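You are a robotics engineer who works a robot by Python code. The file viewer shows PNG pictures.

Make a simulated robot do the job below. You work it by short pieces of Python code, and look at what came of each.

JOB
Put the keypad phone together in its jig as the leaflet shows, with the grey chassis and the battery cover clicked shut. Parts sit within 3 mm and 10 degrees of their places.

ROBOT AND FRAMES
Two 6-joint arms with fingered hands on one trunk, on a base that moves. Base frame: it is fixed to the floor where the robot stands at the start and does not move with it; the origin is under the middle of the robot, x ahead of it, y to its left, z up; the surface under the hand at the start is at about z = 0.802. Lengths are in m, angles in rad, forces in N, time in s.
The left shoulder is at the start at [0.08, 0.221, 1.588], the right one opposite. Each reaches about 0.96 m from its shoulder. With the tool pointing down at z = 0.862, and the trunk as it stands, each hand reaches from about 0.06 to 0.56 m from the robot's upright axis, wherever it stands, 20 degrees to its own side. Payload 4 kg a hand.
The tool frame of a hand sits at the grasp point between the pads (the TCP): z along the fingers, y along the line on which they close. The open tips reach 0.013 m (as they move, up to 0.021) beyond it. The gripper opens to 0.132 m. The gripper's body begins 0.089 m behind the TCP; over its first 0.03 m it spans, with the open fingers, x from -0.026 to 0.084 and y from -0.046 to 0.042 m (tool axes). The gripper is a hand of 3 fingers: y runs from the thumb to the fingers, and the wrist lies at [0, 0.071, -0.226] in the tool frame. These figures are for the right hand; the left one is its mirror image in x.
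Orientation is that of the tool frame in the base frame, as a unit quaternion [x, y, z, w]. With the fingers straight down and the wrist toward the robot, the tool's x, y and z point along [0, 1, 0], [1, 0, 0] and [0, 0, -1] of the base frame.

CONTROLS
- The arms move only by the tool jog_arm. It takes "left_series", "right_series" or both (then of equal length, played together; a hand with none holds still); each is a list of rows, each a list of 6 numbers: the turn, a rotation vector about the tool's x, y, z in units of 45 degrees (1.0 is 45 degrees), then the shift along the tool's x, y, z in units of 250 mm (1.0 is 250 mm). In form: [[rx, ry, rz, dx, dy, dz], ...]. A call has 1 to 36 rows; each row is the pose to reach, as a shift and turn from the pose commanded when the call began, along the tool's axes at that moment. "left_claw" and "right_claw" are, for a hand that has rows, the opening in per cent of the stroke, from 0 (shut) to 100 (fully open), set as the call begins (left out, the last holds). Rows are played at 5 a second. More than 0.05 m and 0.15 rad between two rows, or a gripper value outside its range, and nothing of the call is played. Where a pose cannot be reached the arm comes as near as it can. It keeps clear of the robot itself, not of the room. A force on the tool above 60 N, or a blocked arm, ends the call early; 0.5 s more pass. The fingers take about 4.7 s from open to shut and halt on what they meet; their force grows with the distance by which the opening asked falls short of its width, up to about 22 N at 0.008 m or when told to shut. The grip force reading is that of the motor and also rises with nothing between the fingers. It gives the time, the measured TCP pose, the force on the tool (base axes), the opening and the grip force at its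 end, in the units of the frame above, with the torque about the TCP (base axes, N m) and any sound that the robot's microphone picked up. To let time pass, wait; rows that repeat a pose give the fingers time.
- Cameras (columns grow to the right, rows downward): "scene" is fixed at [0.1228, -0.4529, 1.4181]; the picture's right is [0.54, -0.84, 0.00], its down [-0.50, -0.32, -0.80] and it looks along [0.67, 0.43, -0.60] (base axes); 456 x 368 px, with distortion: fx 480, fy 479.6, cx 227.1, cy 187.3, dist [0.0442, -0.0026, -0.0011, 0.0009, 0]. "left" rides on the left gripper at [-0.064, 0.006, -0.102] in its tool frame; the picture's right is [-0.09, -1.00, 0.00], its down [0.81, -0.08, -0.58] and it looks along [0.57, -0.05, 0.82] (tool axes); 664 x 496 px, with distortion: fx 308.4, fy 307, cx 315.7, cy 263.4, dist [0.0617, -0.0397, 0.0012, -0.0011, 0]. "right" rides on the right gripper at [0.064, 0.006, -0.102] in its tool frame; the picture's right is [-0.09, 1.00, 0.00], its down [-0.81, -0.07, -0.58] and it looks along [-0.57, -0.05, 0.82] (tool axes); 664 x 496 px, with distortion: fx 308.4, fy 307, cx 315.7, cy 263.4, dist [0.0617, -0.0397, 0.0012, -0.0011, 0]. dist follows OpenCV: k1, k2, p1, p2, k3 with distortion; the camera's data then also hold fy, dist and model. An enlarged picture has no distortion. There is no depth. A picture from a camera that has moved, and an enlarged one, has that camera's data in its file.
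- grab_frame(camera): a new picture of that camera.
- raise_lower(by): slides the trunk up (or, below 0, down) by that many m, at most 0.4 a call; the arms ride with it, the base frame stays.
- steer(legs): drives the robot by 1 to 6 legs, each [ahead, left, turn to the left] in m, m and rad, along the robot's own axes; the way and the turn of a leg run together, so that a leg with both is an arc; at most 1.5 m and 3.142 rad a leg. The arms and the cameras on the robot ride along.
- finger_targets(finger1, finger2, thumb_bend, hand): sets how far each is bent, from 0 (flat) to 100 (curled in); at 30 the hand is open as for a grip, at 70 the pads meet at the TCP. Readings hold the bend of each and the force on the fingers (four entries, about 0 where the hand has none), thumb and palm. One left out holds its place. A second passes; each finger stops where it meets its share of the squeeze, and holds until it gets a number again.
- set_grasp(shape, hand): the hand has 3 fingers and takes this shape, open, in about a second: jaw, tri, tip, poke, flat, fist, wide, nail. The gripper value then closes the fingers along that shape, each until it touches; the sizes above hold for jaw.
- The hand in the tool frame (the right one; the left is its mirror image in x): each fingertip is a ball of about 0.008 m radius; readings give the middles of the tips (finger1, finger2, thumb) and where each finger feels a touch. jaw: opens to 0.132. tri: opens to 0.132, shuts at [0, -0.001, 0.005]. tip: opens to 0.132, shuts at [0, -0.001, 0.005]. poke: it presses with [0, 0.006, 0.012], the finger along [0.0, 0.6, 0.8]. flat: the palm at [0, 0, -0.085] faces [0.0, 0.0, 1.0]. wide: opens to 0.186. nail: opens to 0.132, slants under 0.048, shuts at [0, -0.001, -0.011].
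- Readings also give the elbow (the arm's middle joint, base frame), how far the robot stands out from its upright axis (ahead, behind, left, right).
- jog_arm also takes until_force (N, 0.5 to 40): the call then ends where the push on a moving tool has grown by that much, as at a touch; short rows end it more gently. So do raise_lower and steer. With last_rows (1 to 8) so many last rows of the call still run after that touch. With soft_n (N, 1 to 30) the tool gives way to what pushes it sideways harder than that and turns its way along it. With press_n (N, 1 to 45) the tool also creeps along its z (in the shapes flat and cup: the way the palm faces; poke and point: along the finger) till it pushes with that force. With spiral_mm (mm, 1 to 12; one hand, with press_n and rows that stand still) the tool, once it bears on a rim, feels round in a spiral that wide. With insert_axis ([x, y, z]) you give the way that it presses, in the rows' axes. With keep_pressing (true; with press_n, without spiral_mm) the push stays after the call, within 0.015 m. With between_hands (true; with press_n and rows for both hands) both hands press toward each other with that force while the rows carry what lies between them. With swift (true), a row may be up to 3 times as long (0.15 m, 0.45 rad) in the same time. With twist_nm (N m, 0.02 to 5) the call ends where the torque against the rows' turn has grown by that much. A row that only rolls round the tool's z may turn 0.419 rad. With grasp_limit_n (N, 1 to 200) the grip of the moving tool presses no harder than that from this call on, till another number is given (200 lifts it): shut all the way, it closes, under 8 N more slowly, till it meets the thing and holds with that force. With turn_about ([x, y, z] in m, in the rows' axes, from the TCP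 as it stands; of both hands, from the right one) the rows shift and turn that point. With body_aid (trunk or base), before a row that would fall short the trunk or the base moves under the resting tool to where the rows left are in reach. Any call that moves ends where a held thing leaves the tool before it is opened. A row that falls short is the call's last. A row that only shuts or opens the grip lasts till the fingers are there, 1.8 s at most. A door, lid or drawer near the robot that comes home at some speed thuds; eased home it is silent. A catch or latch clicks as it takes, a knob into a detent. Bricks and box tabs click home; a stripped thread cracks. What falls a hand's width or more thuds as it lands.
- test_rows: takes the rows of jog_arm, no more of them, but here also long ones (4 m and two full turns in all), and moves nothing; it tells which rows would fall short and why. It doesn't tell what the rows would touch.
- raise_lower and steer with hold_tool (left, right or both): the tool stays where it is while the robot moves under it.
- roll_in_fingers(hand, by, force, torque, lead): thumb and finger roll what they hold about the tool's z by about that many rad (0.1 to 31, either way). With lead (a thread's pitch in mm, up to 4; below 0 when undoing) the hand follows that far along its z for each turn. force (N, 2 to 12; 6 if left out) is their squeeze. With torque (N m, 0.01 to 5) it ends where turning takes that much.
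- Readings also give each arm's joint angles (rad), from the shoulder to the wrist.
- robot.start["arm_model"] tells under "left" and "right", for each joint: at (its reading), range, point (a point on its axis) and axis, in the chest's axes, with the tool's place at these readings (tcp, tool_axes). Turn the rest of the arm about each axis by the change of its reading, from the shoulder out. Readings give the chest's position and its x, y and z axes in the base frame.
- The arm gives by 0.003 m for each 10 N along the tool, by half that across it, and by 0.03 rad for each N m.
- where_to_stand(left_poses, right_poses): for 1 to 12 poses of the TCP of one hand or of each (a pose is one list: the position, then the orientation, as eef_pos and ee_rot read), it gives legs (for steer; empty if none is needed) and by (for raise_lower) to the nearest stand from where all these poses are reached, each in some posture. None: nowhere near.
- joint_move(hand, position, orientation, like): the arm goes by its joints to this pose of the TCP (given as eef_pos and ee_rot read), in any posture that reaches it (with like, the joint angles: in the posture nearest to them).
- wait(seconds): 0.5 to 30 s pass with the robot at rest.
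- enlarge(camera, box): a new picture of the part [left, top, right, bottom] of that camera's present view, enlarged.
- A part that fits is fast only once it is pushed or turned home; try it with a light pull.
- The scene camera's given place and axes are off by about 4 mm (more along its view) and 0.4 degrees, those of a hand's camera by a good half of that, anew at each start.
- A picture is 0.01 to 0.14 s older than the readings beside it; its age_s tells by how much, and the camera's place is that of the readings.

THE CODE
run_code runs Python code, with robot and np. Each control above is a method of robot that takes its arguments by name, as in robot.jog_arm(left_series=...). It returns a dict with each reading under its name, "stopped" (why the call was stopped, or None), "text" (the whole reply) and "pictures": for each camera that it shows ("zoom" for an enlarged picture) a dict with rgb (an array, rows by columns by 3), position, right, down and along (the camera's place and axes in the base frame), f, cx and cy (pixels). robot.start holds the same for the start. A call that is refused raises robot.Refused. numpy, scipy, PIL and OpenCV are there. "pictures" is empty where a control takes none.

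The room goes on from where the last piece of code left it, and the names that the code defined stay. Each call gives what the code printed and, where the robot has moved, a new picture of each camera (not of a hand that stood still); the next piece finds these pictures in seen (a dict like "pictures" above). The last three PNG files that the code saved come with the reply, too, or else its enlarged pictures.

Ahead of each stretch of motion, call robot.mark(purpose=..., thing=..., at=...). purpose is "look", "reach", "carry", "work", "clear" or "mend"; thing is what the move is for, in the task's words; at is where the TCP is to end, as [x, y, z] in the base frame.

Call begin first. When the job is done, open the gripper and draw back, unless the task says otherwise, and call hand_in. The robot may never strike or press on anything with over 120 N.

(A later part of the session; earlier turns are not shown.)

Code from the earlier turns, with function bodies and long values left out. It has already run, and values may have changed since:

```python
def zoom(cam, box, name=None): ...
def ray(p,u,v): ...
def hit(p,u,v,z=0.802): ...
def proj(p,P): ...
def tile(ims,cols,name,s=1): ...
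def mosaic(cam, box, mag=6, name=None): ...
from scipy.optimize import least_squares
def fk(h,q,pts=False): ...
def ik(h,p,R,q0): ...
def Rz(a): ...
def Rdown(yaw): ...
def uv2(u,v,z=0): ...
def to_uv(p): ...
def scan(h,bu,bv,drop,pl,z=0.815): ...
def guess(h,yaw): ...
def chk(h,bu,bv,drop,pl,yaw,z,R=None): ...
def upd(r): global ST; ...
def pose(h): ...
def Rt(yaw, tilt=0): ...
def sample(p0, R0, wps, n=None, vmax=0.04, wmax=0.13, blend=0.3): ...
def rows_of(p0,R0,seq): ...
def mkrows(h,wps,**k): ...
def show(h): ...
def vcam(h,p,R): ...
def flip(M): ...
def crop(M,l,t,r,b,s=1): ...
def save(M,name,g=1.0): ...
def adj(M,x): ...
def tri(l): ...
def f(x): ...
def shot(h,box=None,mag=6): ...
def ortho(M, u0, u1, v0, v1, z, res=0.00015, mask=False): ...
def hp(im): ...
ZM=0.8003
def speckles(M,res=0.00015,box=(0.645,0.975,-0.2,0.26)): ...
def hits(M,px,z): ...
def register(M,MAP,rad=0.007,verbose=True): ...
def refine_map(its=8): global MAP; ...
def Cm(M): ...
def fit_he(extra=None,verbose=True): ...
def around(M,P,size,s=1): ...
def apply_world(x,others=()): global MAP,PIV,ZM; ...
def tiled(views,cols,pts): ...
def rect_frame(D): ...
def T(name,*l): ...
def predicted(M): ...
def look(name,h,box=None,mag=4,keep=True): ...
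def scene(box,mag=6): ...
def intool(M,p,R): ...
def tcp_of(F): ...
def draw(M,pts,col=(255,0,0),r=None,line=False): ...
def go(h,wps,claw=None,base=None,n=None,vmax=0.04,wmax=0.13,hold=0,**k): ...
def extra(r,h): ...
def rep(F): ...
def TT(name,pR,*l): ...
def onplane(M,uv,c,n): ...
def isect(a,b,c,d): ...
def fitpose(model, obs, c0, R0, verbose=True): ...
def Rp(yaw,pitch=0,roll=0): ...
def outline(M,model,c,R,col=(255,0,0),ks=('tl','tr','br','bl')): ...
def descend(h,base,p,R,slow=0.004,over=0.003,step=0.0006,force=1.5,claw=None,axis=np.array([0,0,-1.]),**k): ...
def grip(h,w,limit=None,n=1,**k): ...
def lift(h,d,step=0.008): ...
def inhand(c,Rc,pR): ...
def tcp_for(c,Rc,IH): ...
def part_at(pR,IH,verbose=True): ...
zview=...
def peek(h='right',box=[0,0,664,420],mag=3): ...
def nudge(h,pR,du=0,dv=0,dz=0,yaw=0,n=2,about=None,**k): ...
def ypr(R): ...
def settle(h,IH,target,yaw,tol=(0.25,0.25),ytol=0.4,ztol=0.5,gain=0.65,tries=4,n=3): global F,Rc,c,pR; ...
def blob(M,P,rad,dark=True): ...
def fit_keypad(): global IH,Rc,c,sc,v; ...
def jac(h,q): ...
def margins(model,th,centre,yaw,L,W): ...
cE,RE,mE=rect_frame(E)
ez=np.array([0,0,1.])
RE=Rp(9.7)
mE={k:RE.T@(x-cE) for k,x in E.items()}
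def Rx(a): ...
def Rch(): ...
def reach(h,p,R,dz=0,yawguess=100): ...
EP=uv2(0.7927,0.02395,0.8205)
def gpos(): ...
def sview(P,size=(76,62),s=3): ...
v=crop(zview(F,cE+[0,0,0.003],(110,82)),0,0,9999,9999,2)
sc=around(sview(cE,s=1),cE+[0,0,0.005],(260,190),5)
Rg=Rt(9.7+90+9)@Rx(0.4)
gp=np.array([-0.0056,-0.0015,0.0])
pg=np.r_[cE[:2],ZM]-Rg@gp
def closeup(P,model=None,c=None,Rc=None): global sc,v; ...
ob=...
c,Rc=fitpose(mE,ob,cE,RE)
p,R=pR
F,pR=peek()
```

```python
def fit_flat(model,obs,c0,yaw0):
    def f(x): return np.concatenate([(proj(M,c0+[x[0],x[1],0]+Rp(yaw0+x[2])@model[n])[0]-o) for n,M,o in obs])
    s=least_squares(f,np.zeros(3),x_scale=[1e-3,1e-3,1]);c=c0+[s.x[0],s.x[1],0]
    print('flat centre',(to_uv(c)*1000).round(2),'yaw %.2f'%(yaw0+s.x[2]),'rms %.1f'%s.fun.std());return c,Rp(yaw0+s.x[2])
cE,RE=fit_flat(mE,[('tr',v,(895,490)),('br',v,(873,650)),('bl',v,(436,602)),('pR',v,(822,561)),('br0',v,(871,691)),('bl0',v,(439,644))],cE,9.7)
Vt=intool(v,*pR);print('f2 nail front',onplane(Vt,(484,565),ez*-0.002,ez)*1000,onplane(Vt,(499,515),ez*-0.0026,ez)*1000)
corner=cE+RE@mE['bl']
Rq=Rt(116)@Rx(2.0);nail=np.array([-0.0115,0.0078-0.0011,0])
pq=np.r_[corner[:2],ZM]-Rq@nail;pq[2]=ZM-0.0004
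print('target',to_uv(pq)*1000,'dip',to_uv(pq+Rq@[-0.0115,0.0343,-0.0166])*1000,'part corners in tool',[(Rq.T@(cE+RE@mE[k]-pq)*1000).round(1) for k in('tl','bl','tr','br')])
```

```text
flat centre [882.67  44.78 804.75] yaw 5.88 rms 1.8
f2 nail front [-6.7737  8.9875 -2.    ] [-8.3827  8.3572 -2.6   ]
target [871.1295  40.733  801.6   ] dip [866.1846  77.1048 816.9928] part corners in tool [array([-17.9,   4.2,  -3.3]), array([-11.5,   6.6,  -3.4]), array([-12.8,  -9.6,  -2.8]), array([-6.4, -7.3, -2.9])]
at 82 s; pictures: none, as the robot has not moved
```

```python
p,R=pR
robot.mark(purpose='mend',thing='earpiece',at=(pq+Rp(-80)@[0.007,0,0]).tolist())
go('right',[((p+pq)/2+[0,0,0.002],Rt(112.4)@Rx(1.0)),(pq+[0,0,0.002],Rq),(pq,Rq,0.001)],base=pR,vmax=0.003)
F,pR=peek()
closeup(cE+[0,0,0.003],mE,cE,RE)
```

```text
right t 83.4 uvz [0.8722 0.0418 0.8014] yaw 115.71 zaxis [ 0.0162 -0.0305 -0.9994] F [-0.2, -0.2, 1.0] T [0.01, -0.03, -0.01] w 0.0115 gf 0.0 [0.0, 0.3, 0.0, 0.0, 0.1, 0.1] stopped None
  tips [[0.012, 0.0136, -0.0108], [-0.0121, 0.0136, -0.0113], [0.0002, -0.015, -0.0121]] bend [72.0, 72.0, 53.0] q [-0.579, 0.565, 0.0, 0.675, -0.733, -1.422, -1.236]
  ! right_touch: [-, [-0.0146, 0.0418, -0.013], -]
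reg 97 84 rms px 0.24 [-2.2 -0.2 -0.7 -0.3  0.1  2.1]
seen tcp [870.82  41.07 802.04] yaw 115.85 zaxis [ 0.0169 -0.0319 -0.9993] minus reading [-1.36 -0.74  0.64]
at 83 s; pictures: scene, right, v.png, s.png
```

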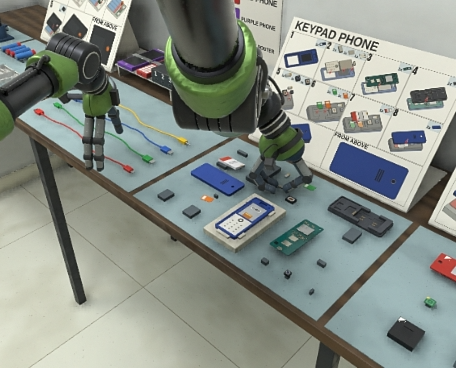

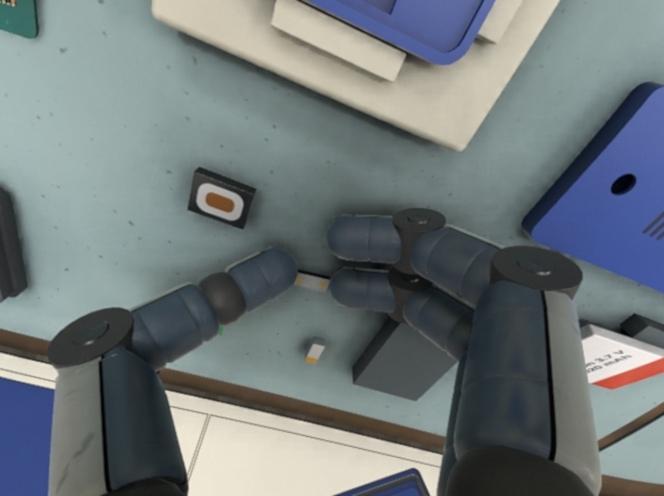

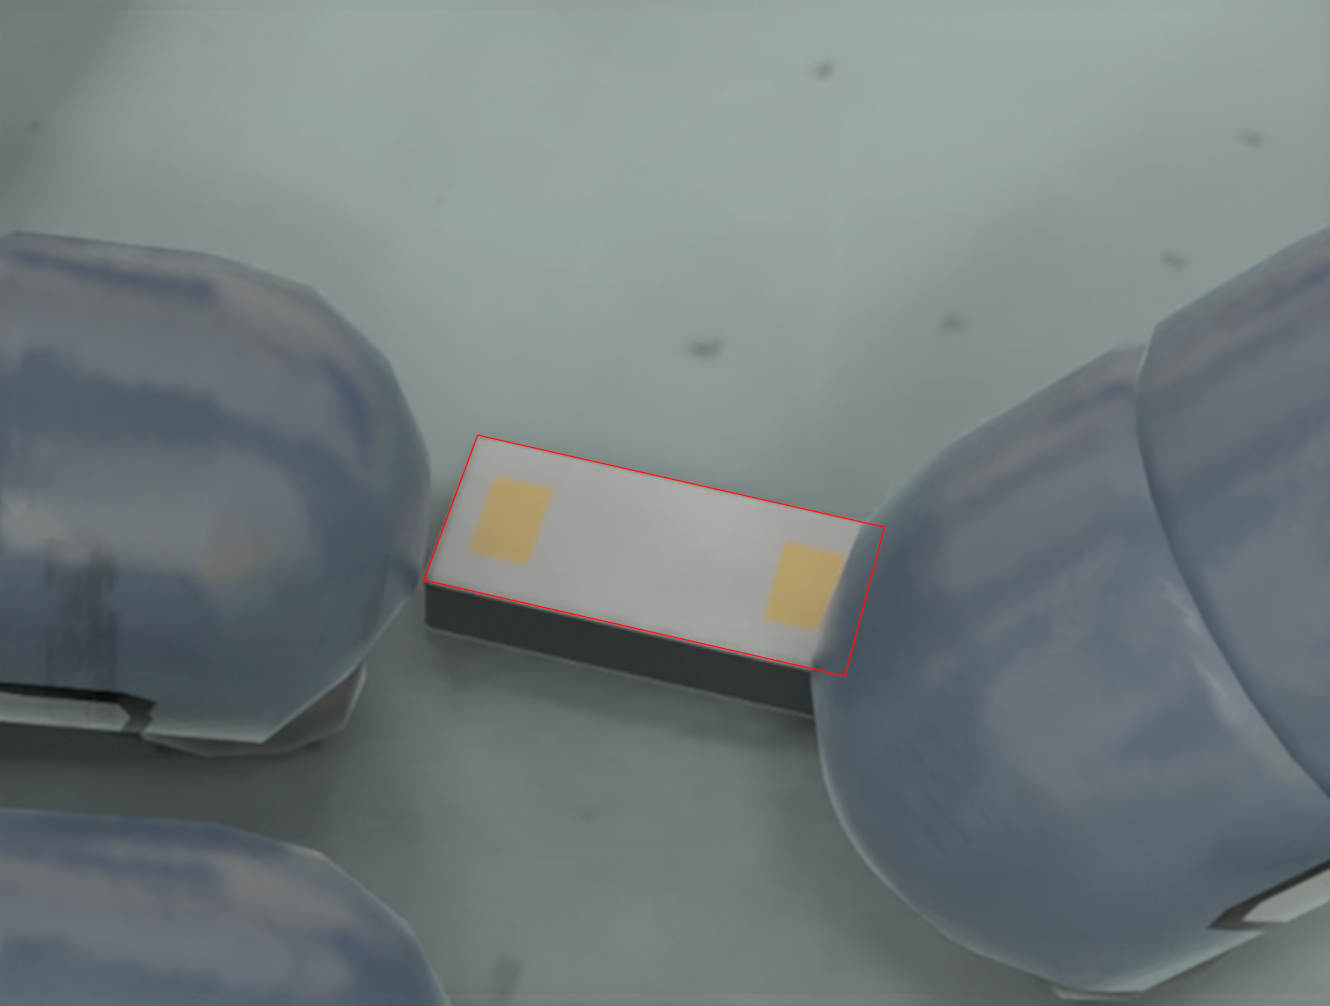

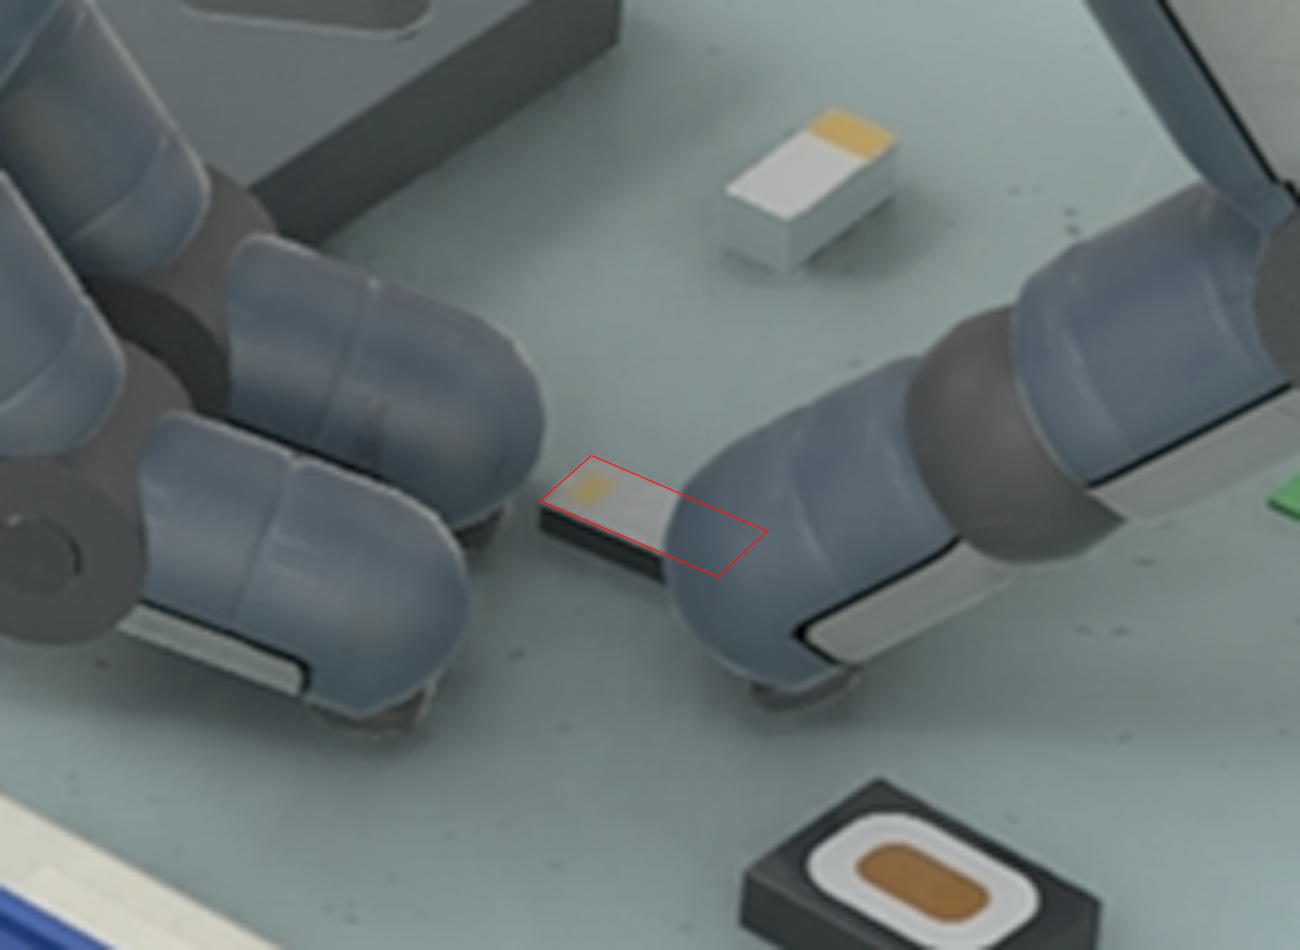

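```python
p,R=pR;d=Rp(-80)@np.array([1,0,0])
go('right',[(p+d*0.0015-[0,0,0.0004],R),(p+d*0.008-[0,0,0.0004],R)],base=pR,n=7)
F,pR=peek()
closeup(cE+[0,0,0.003]+d*0.005,mE,cE,RE)
```

```text
right t 85.0 uvz [0.8734 0.0343 0.8002] yaw 115.71 zaxis [ 0.0181 -0.0299 -0.9994] F [0.0, -0.8, 0.9] T [-0.02, -0.02, 0.01] w 0.0114 gf 0.1 [0.0, 0.0, 0.1, 0.1, 1.1, 0.0] stopped None
  tips [[0.012, 0.0136, -0.0108], [-0.0121, 0.0136, -0.0113], [0.0002, -0.015, -0.0121]] bend [72.0, 72.0, 53.0] q [-0.565, 0.553, 0.0, 0.693, -0.737, -1.419, -1.25]
  ! right_touch: [-, -, [0.0014, -0.0127, -0.0024]]
reg 98 77 rms px 0.24 [ 0.  -0.2  0.6 -0.1 -0.3  3. ]
seen tcp [872.69  33.2  800.93] yaw 115.81 zaxis [ 0.0174 -0.0318 -0.9993] minus reading [-0.74 -1.11  0.73]
at 85 s; pictures: scene, right, v.png, s.png
```

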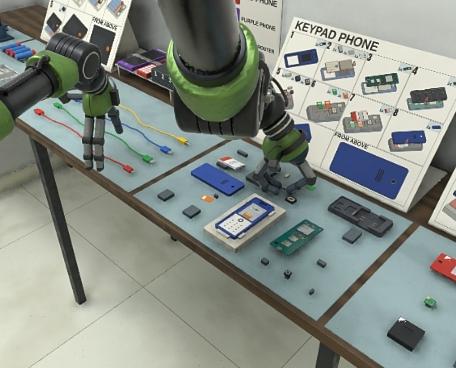

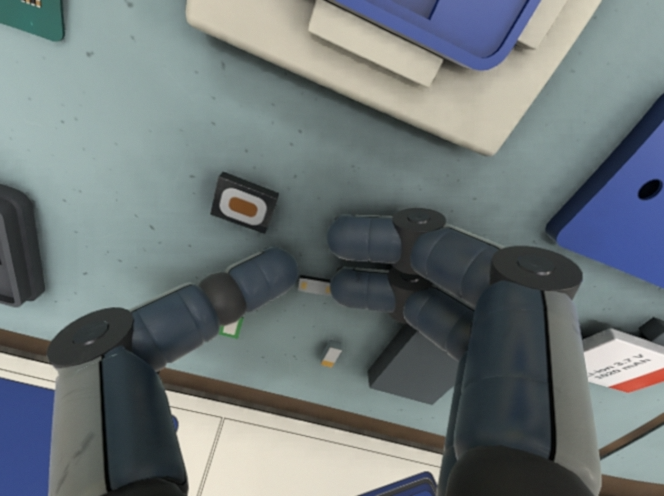

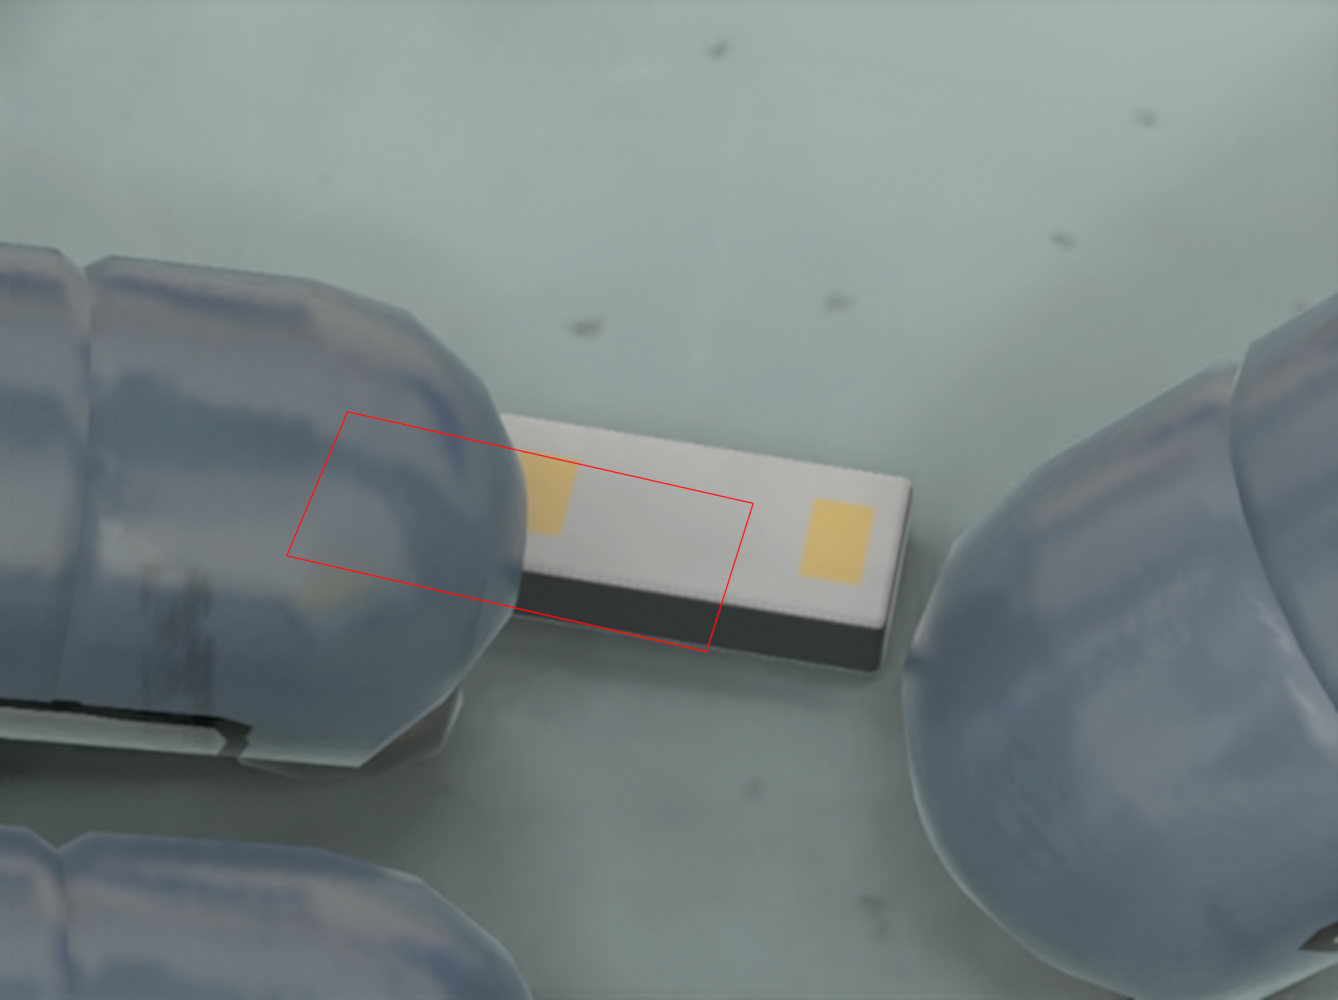

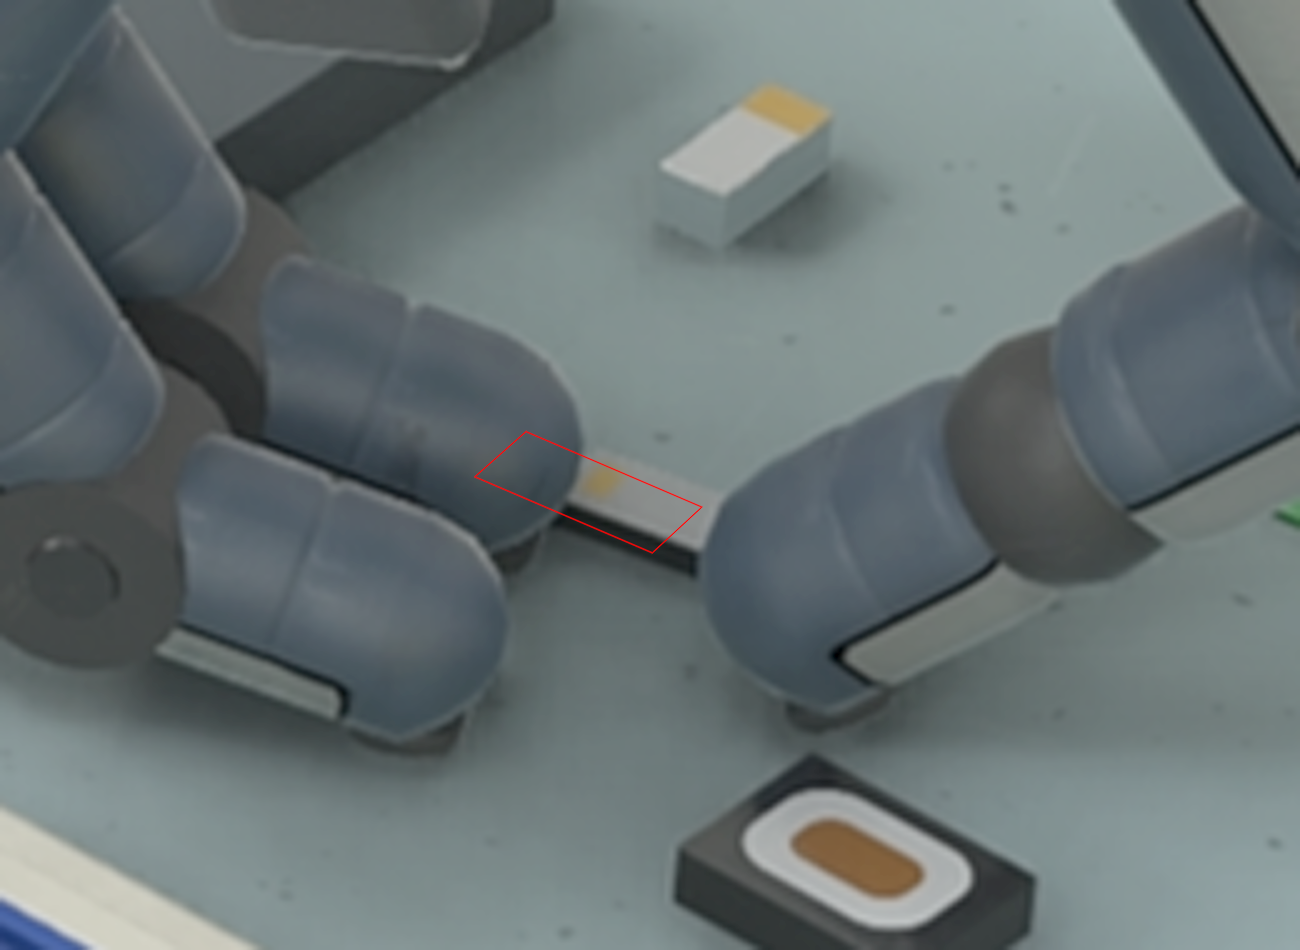

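```python
cE,RE=fit_flat(mE,[('tr',v,(912,479)),('br',v,(883,628)),('pR',v,(837,541)),('br0',v,(879,672)),('pL',sc,(603,481))],cE,9)
print('in tool',[(pR[1].T@(cE+RE@mE[k]-pR[0])*1000).round(1) for k in('tl','bl','tr','br')])
ye=ypr(RE)[0];assert 5<ye<20
Rg=Rt(ye+90+11)@Rx(1.8);gp=np.array([-0.0056,-0.0021,-0.0008])
pg=np.r_[cE[:2],ZM]-Rg@gp
print('dip',to_uv(pg+Rg@[-0.0115,0.0343,-0.0166])*1000)
p,R=pR
robot.mark(purpose='reach',thing='earpiece',at=pg.tolist())
go('right',[(p+R@[-0.001,0.0018,-0.0006],R),(pg+[0,0,0.0003],Rg),(pg-[0,0,0.0002],Rg,0.0006)],base=pR,vmax=0.0025)
F,pR=peek();print('part in tool',pR[1].T@(cE-pR[0])*1000)
closeup(cE+[0,0,0.003],mE,cE,RE)
```

```text
flat centre [885.35  39.7  804.75] yaw 10.14 rms 1.6
in tool [array([-19.5,   6.4,  -4. ]), array([-13. ,   8.2,  -4.1]), array([-15.5,  -7.8,  -3.5]), array([-9. , -6. , -3.6])]
dip [877.5518  76.226  816.6489]
right t 87.6 uvz [0.8792 0.0399 0.8005] yaw 111.11 zaxis [ 0.0062 -0.0294 -0.9995] F [0.4, 0.1, -0.1] T [0.01, -0.01, -0.01] w 0.0112 gf 0.0 [0.0, 0.0, 0.0, 0.0, 0.1, 0.0] stopped None
  tips [[0.012, 0.0136, -0.0108], [-0.0121, 0.0136, -0.0113], [0.0002, -0.015, -0.0121]] bend [72.0, 72.0, 53.0] q [-0.564, 0.646, 0.0, 0.529, -0.717, -1.415, -1.152]
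reg 99 85 rms px 0.23 [-1.5 -1.4 -0.9 -1.1 -0.4  1.3]
seen tcp [879.08  39.8  801.29] yaw 111.36 zaxis [ 0.0067 -0.0294 -0.9995] minus reading [-0.14 -0.12  0.79]
part in tool [-5.7841 -2.4796 -3.4153]
at 88 s; pictures: scene, right, v.png, s.png
```

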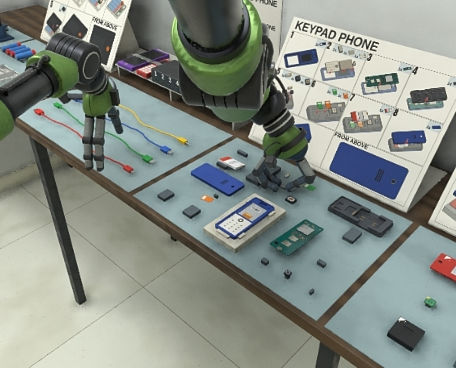

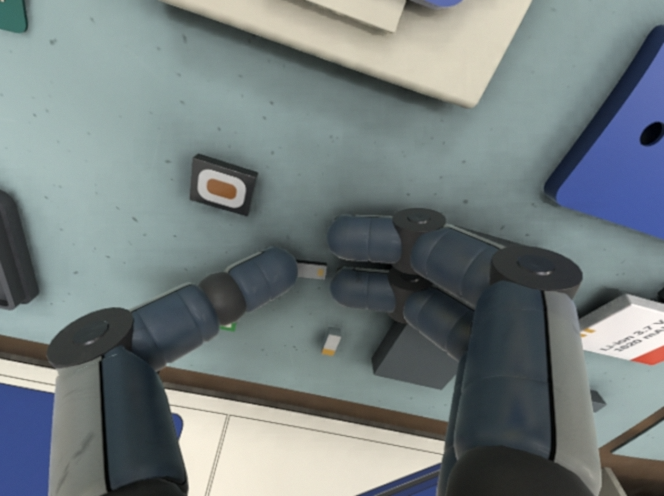

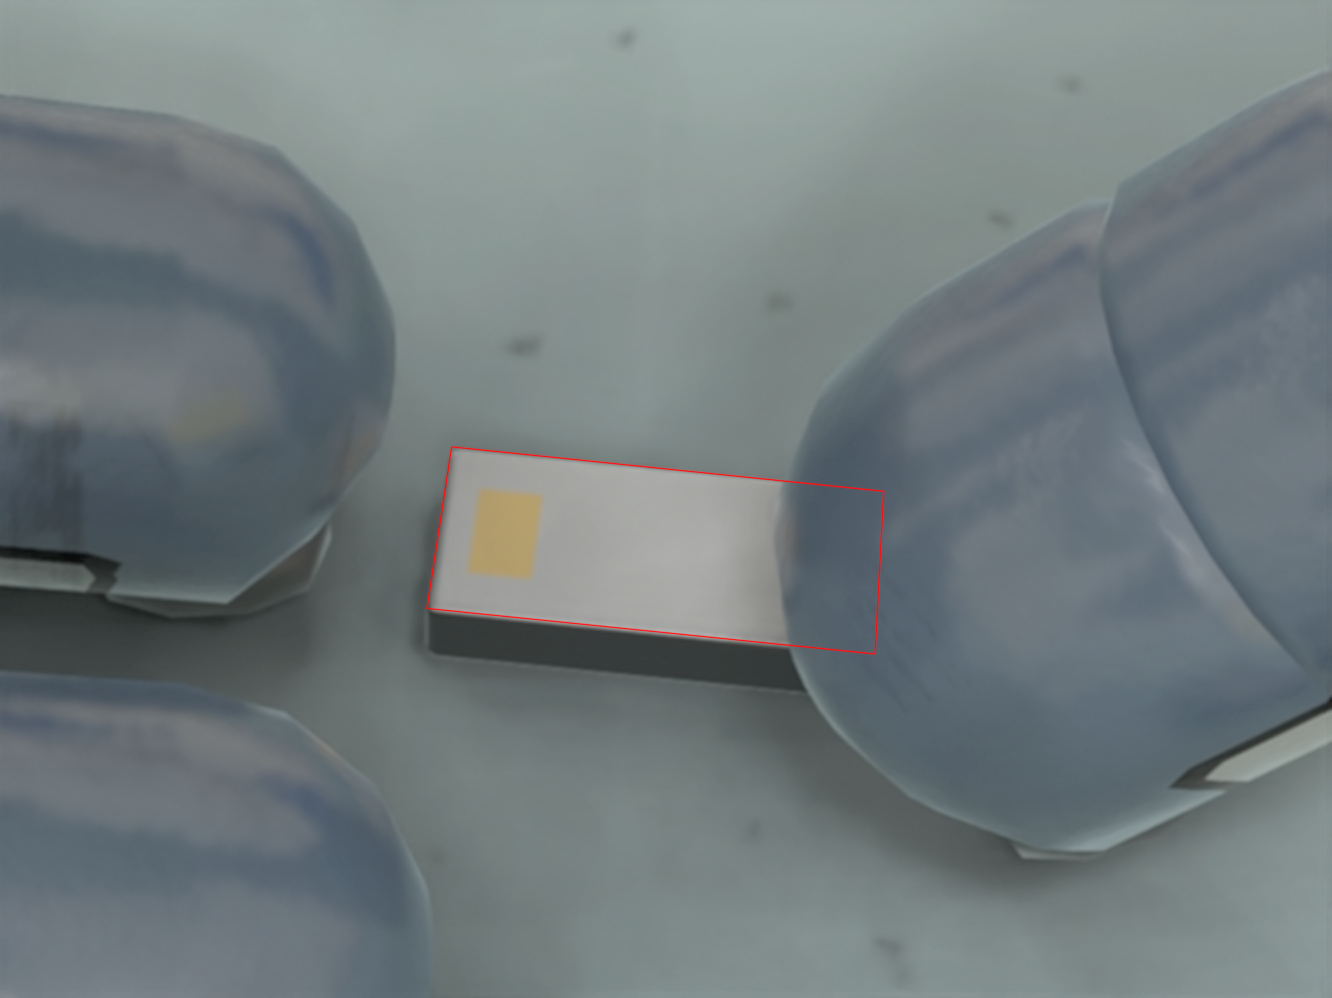

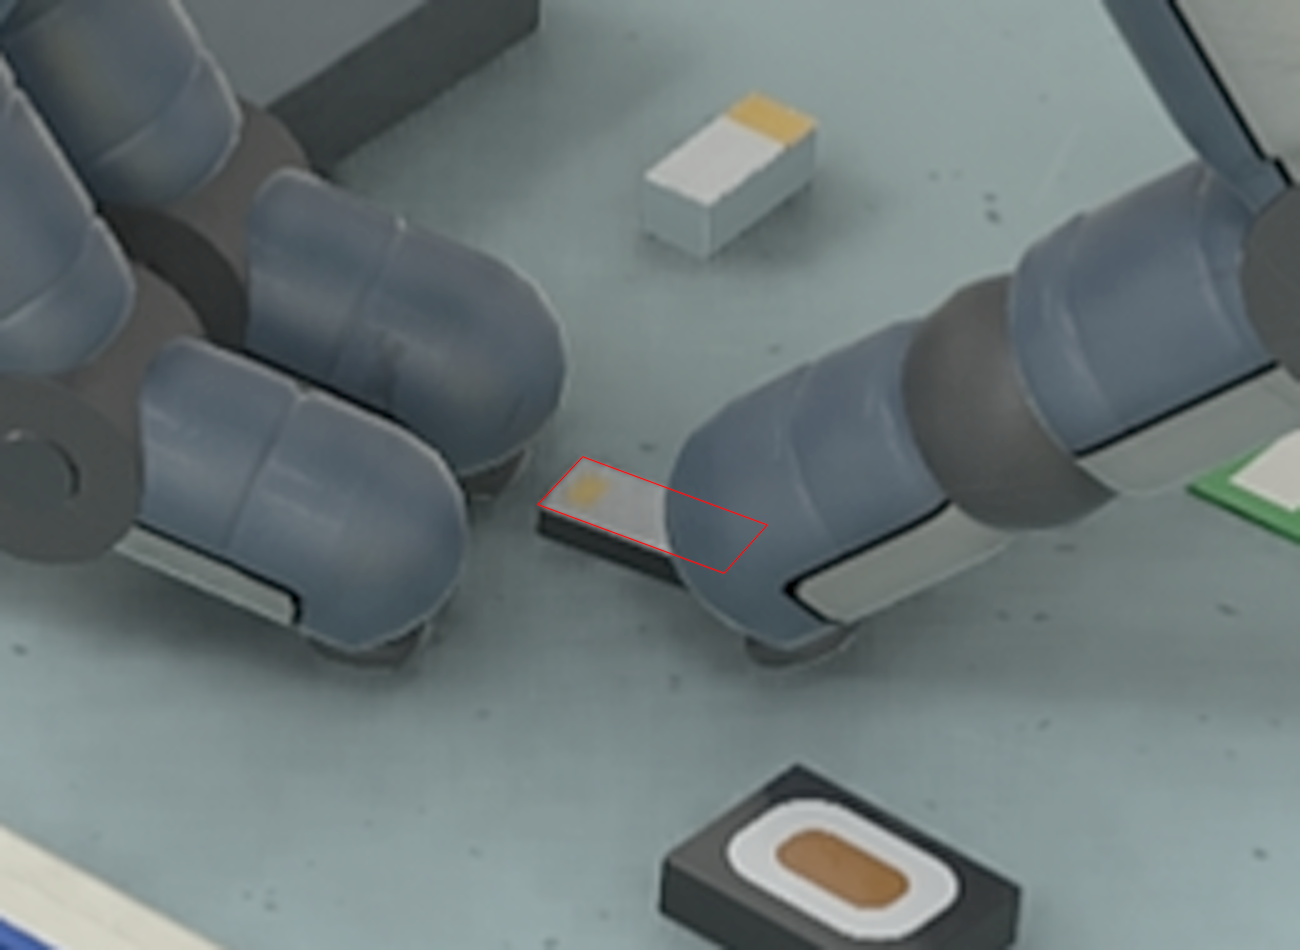

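```python
grip('right',0.003,3,n=6)
F,pR=peek();print('part in tool',pR[1].T@(cE-pR[0])*1000)
closeup(cE+[0,0,0.003],mE,cE,RE)
```

```text
right t 89.6 uvz [0.8791 0.0398 0.8009] yaw 111.11 zaxis [ 0.0062 -0.0294 -0.9995] F [-0.5, 0.3, 1.3] T [-0.01, 0.01, 0.02] w 0.0053 gf 3.2 [0.0, 2.6, 0.0, 0.1, 2.8, 0.1] stopped None
  tips [[0.0118, 0.0104, -0.0108], [-0.012, 0.0113, -0.0108], [-0.0001, -0.011, -0.0119]] bend [73.0, 73.0, 56.0] q [-0.564, 0.644, 0.0, 0.532, -0.717, -1.415, -1.154]
  ! left_mean force: [-0.07, 0.01, 0.13]
  ! right_mean force: [0.08, 0.0, 0.65]
  ! right_touch: [-, [-0.0071, 0.006, -0.0027], [-0.0041, -0.0096, -0.002]]
reg 101 85 rms px 0.25 [-1.6 -1.4 -0.9 -1.1 -0.2  1.3]
seen tcp [878.88  39.6  801.6 ] yaw 111.35 zaxis [ 0.0067 -0.0292 -0.9996] minus reading [-0.27 -0.21  0.7 ]
part in tool [-6.0501 -2.3579 -3.106 ]
at 90 s; pictures: scene, right, v.png, s.png
```

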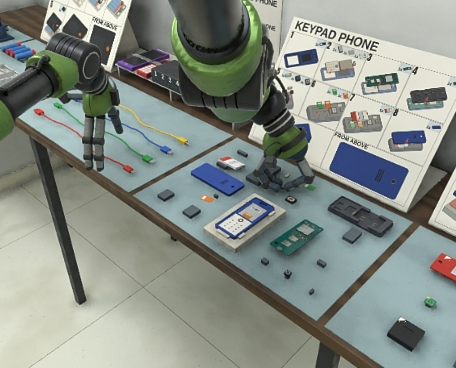

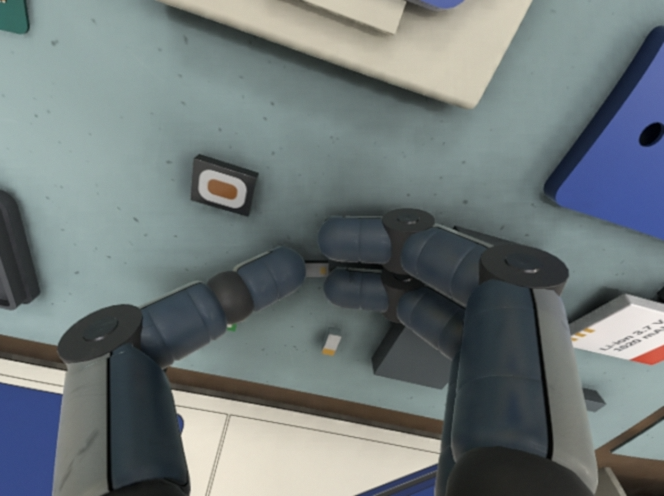

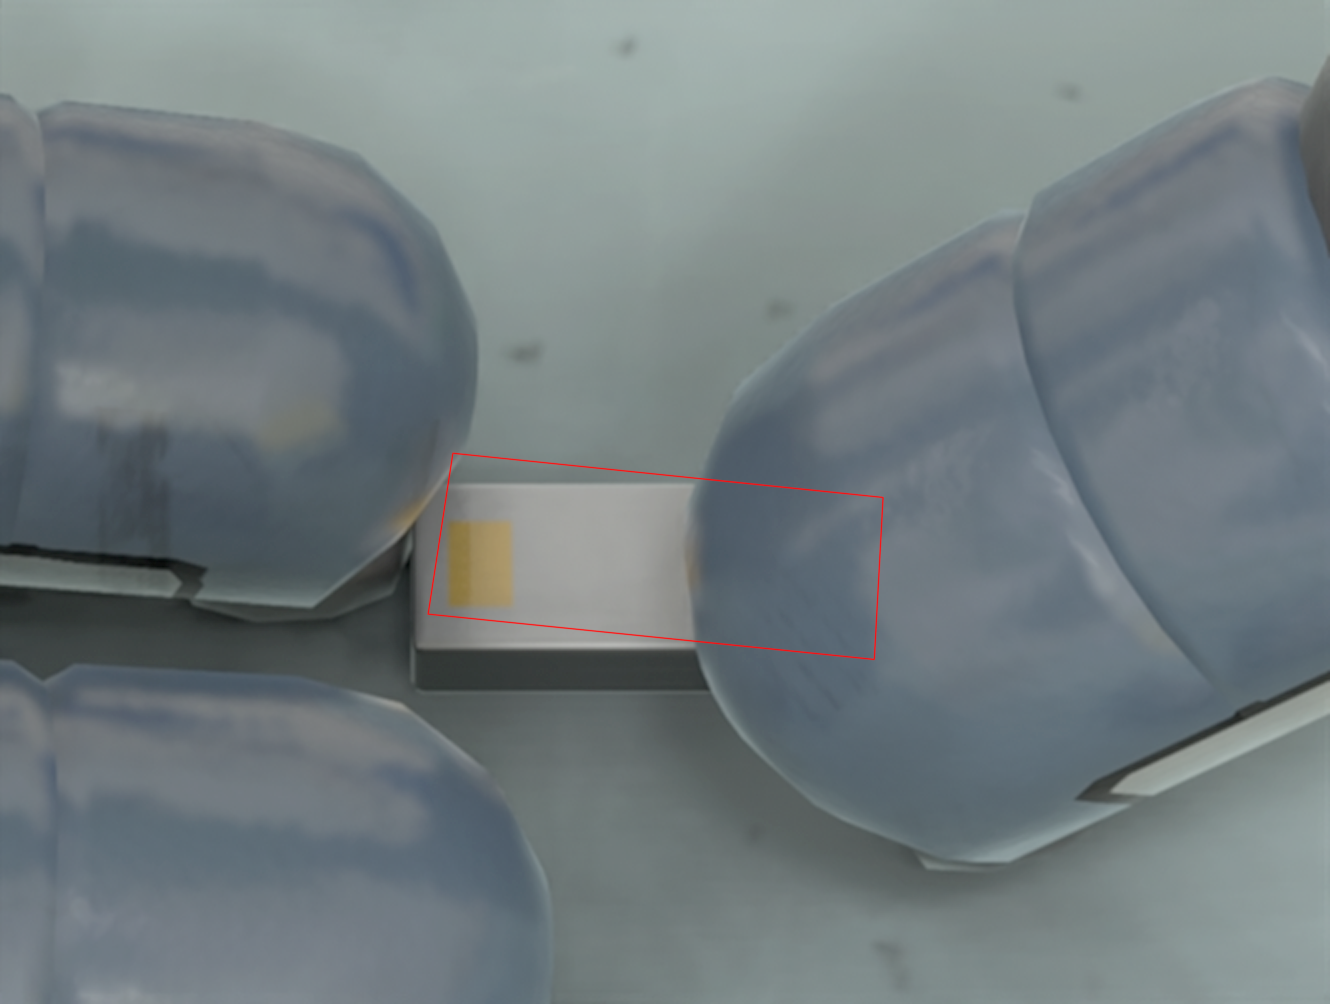

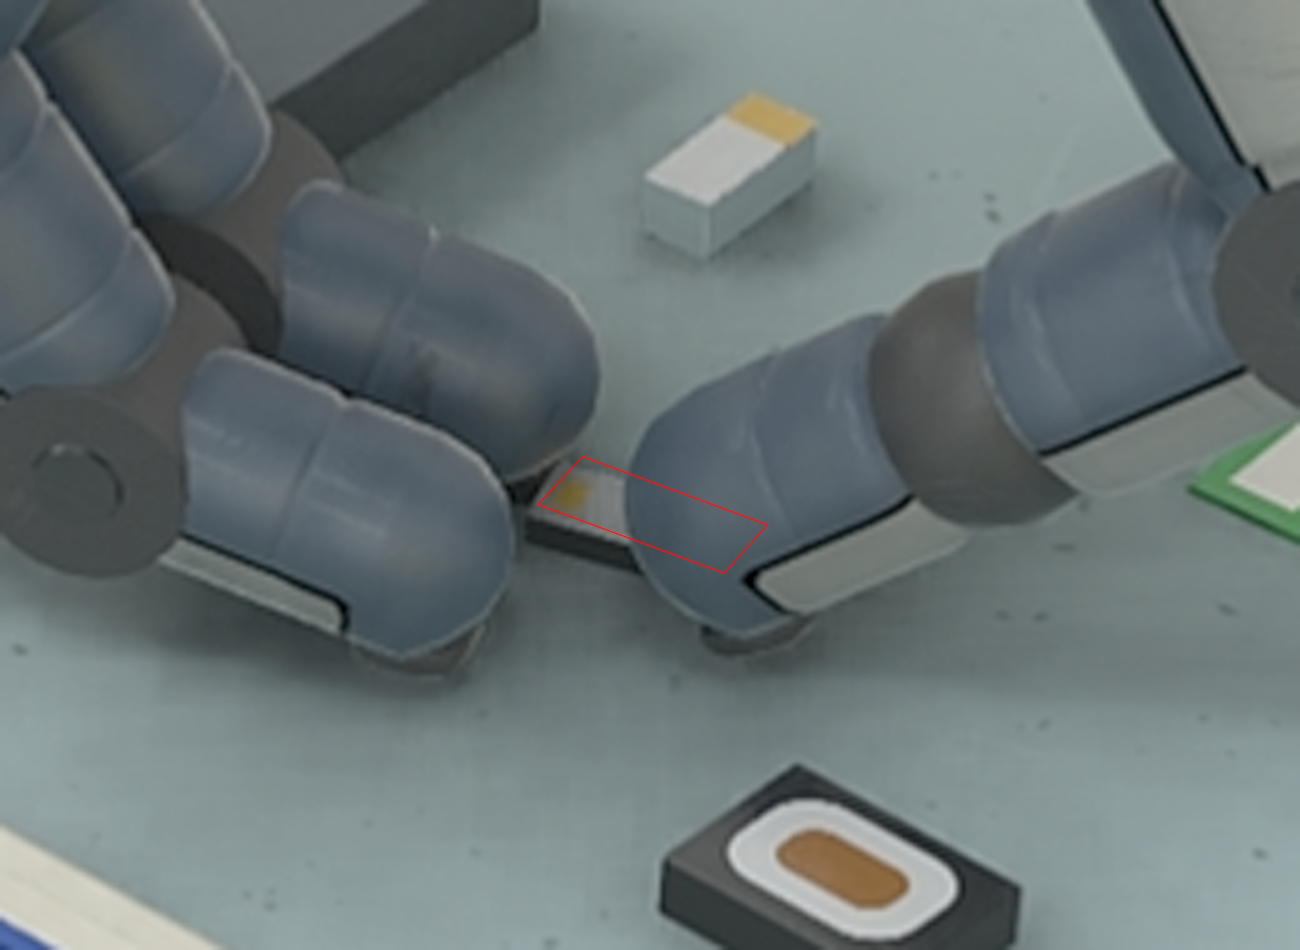

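```python
robot.mark(purpose='carry',thing='earpiece',at=(EP+uv2(-0.005,0.001,0.0005)).tolist())
IH=inhand(cE+uv2(-0.0008,0.0005),Rp(16.5),pR)
lift('right',0.011,0.004)
F,pR=peek();c,Rc=part_at(pR,IH)
closeup(c+[0,0,0.002],mE,c,Rc)
```

```text
right t 90.8 uvz [0.8791 0.0407 0.8133] yaw 111.23 zaxis [ 0.0062 -0.0294 -0.9995] F [0.1, -0.1, 0.8] T [0.01, 0.02, 0.01] w 0.0053 gf 2.5 [0.1, 2.1, 0.1, 0.0, 2.3, 0.0] stopped None
  tips [[0.0118, 0.0104, -0.0108], [-0.012, 0.0113, -0.0108], [-0.0001, -0.011, -0.0119]] bend [73.0, 73.0, 56.0] q [-0.565, 0.604, 0.0, 0.642, -0.71, -1.47, -1.199]
  ! right_touch: [-, [-0.0068, 0.0067, -0.0025], [-0.0045, -0.0092, -0.0017]]
reg 110 98 rms px 0.23 [-1.4 -0.   0.7 -0.4 -0.5  0.5]
seen tcp [878.1   40.16 812.96] yaw 111.38 zaxis [ 0.0068 -0.0289 -0.9996] minus reading [-0.99 -0.56 -0.34]
part [883.77  40.76 816.11] ypr [16.52 -0.01  0.02]
at 91 s; pictures: scene, right, v.png, s.png
```

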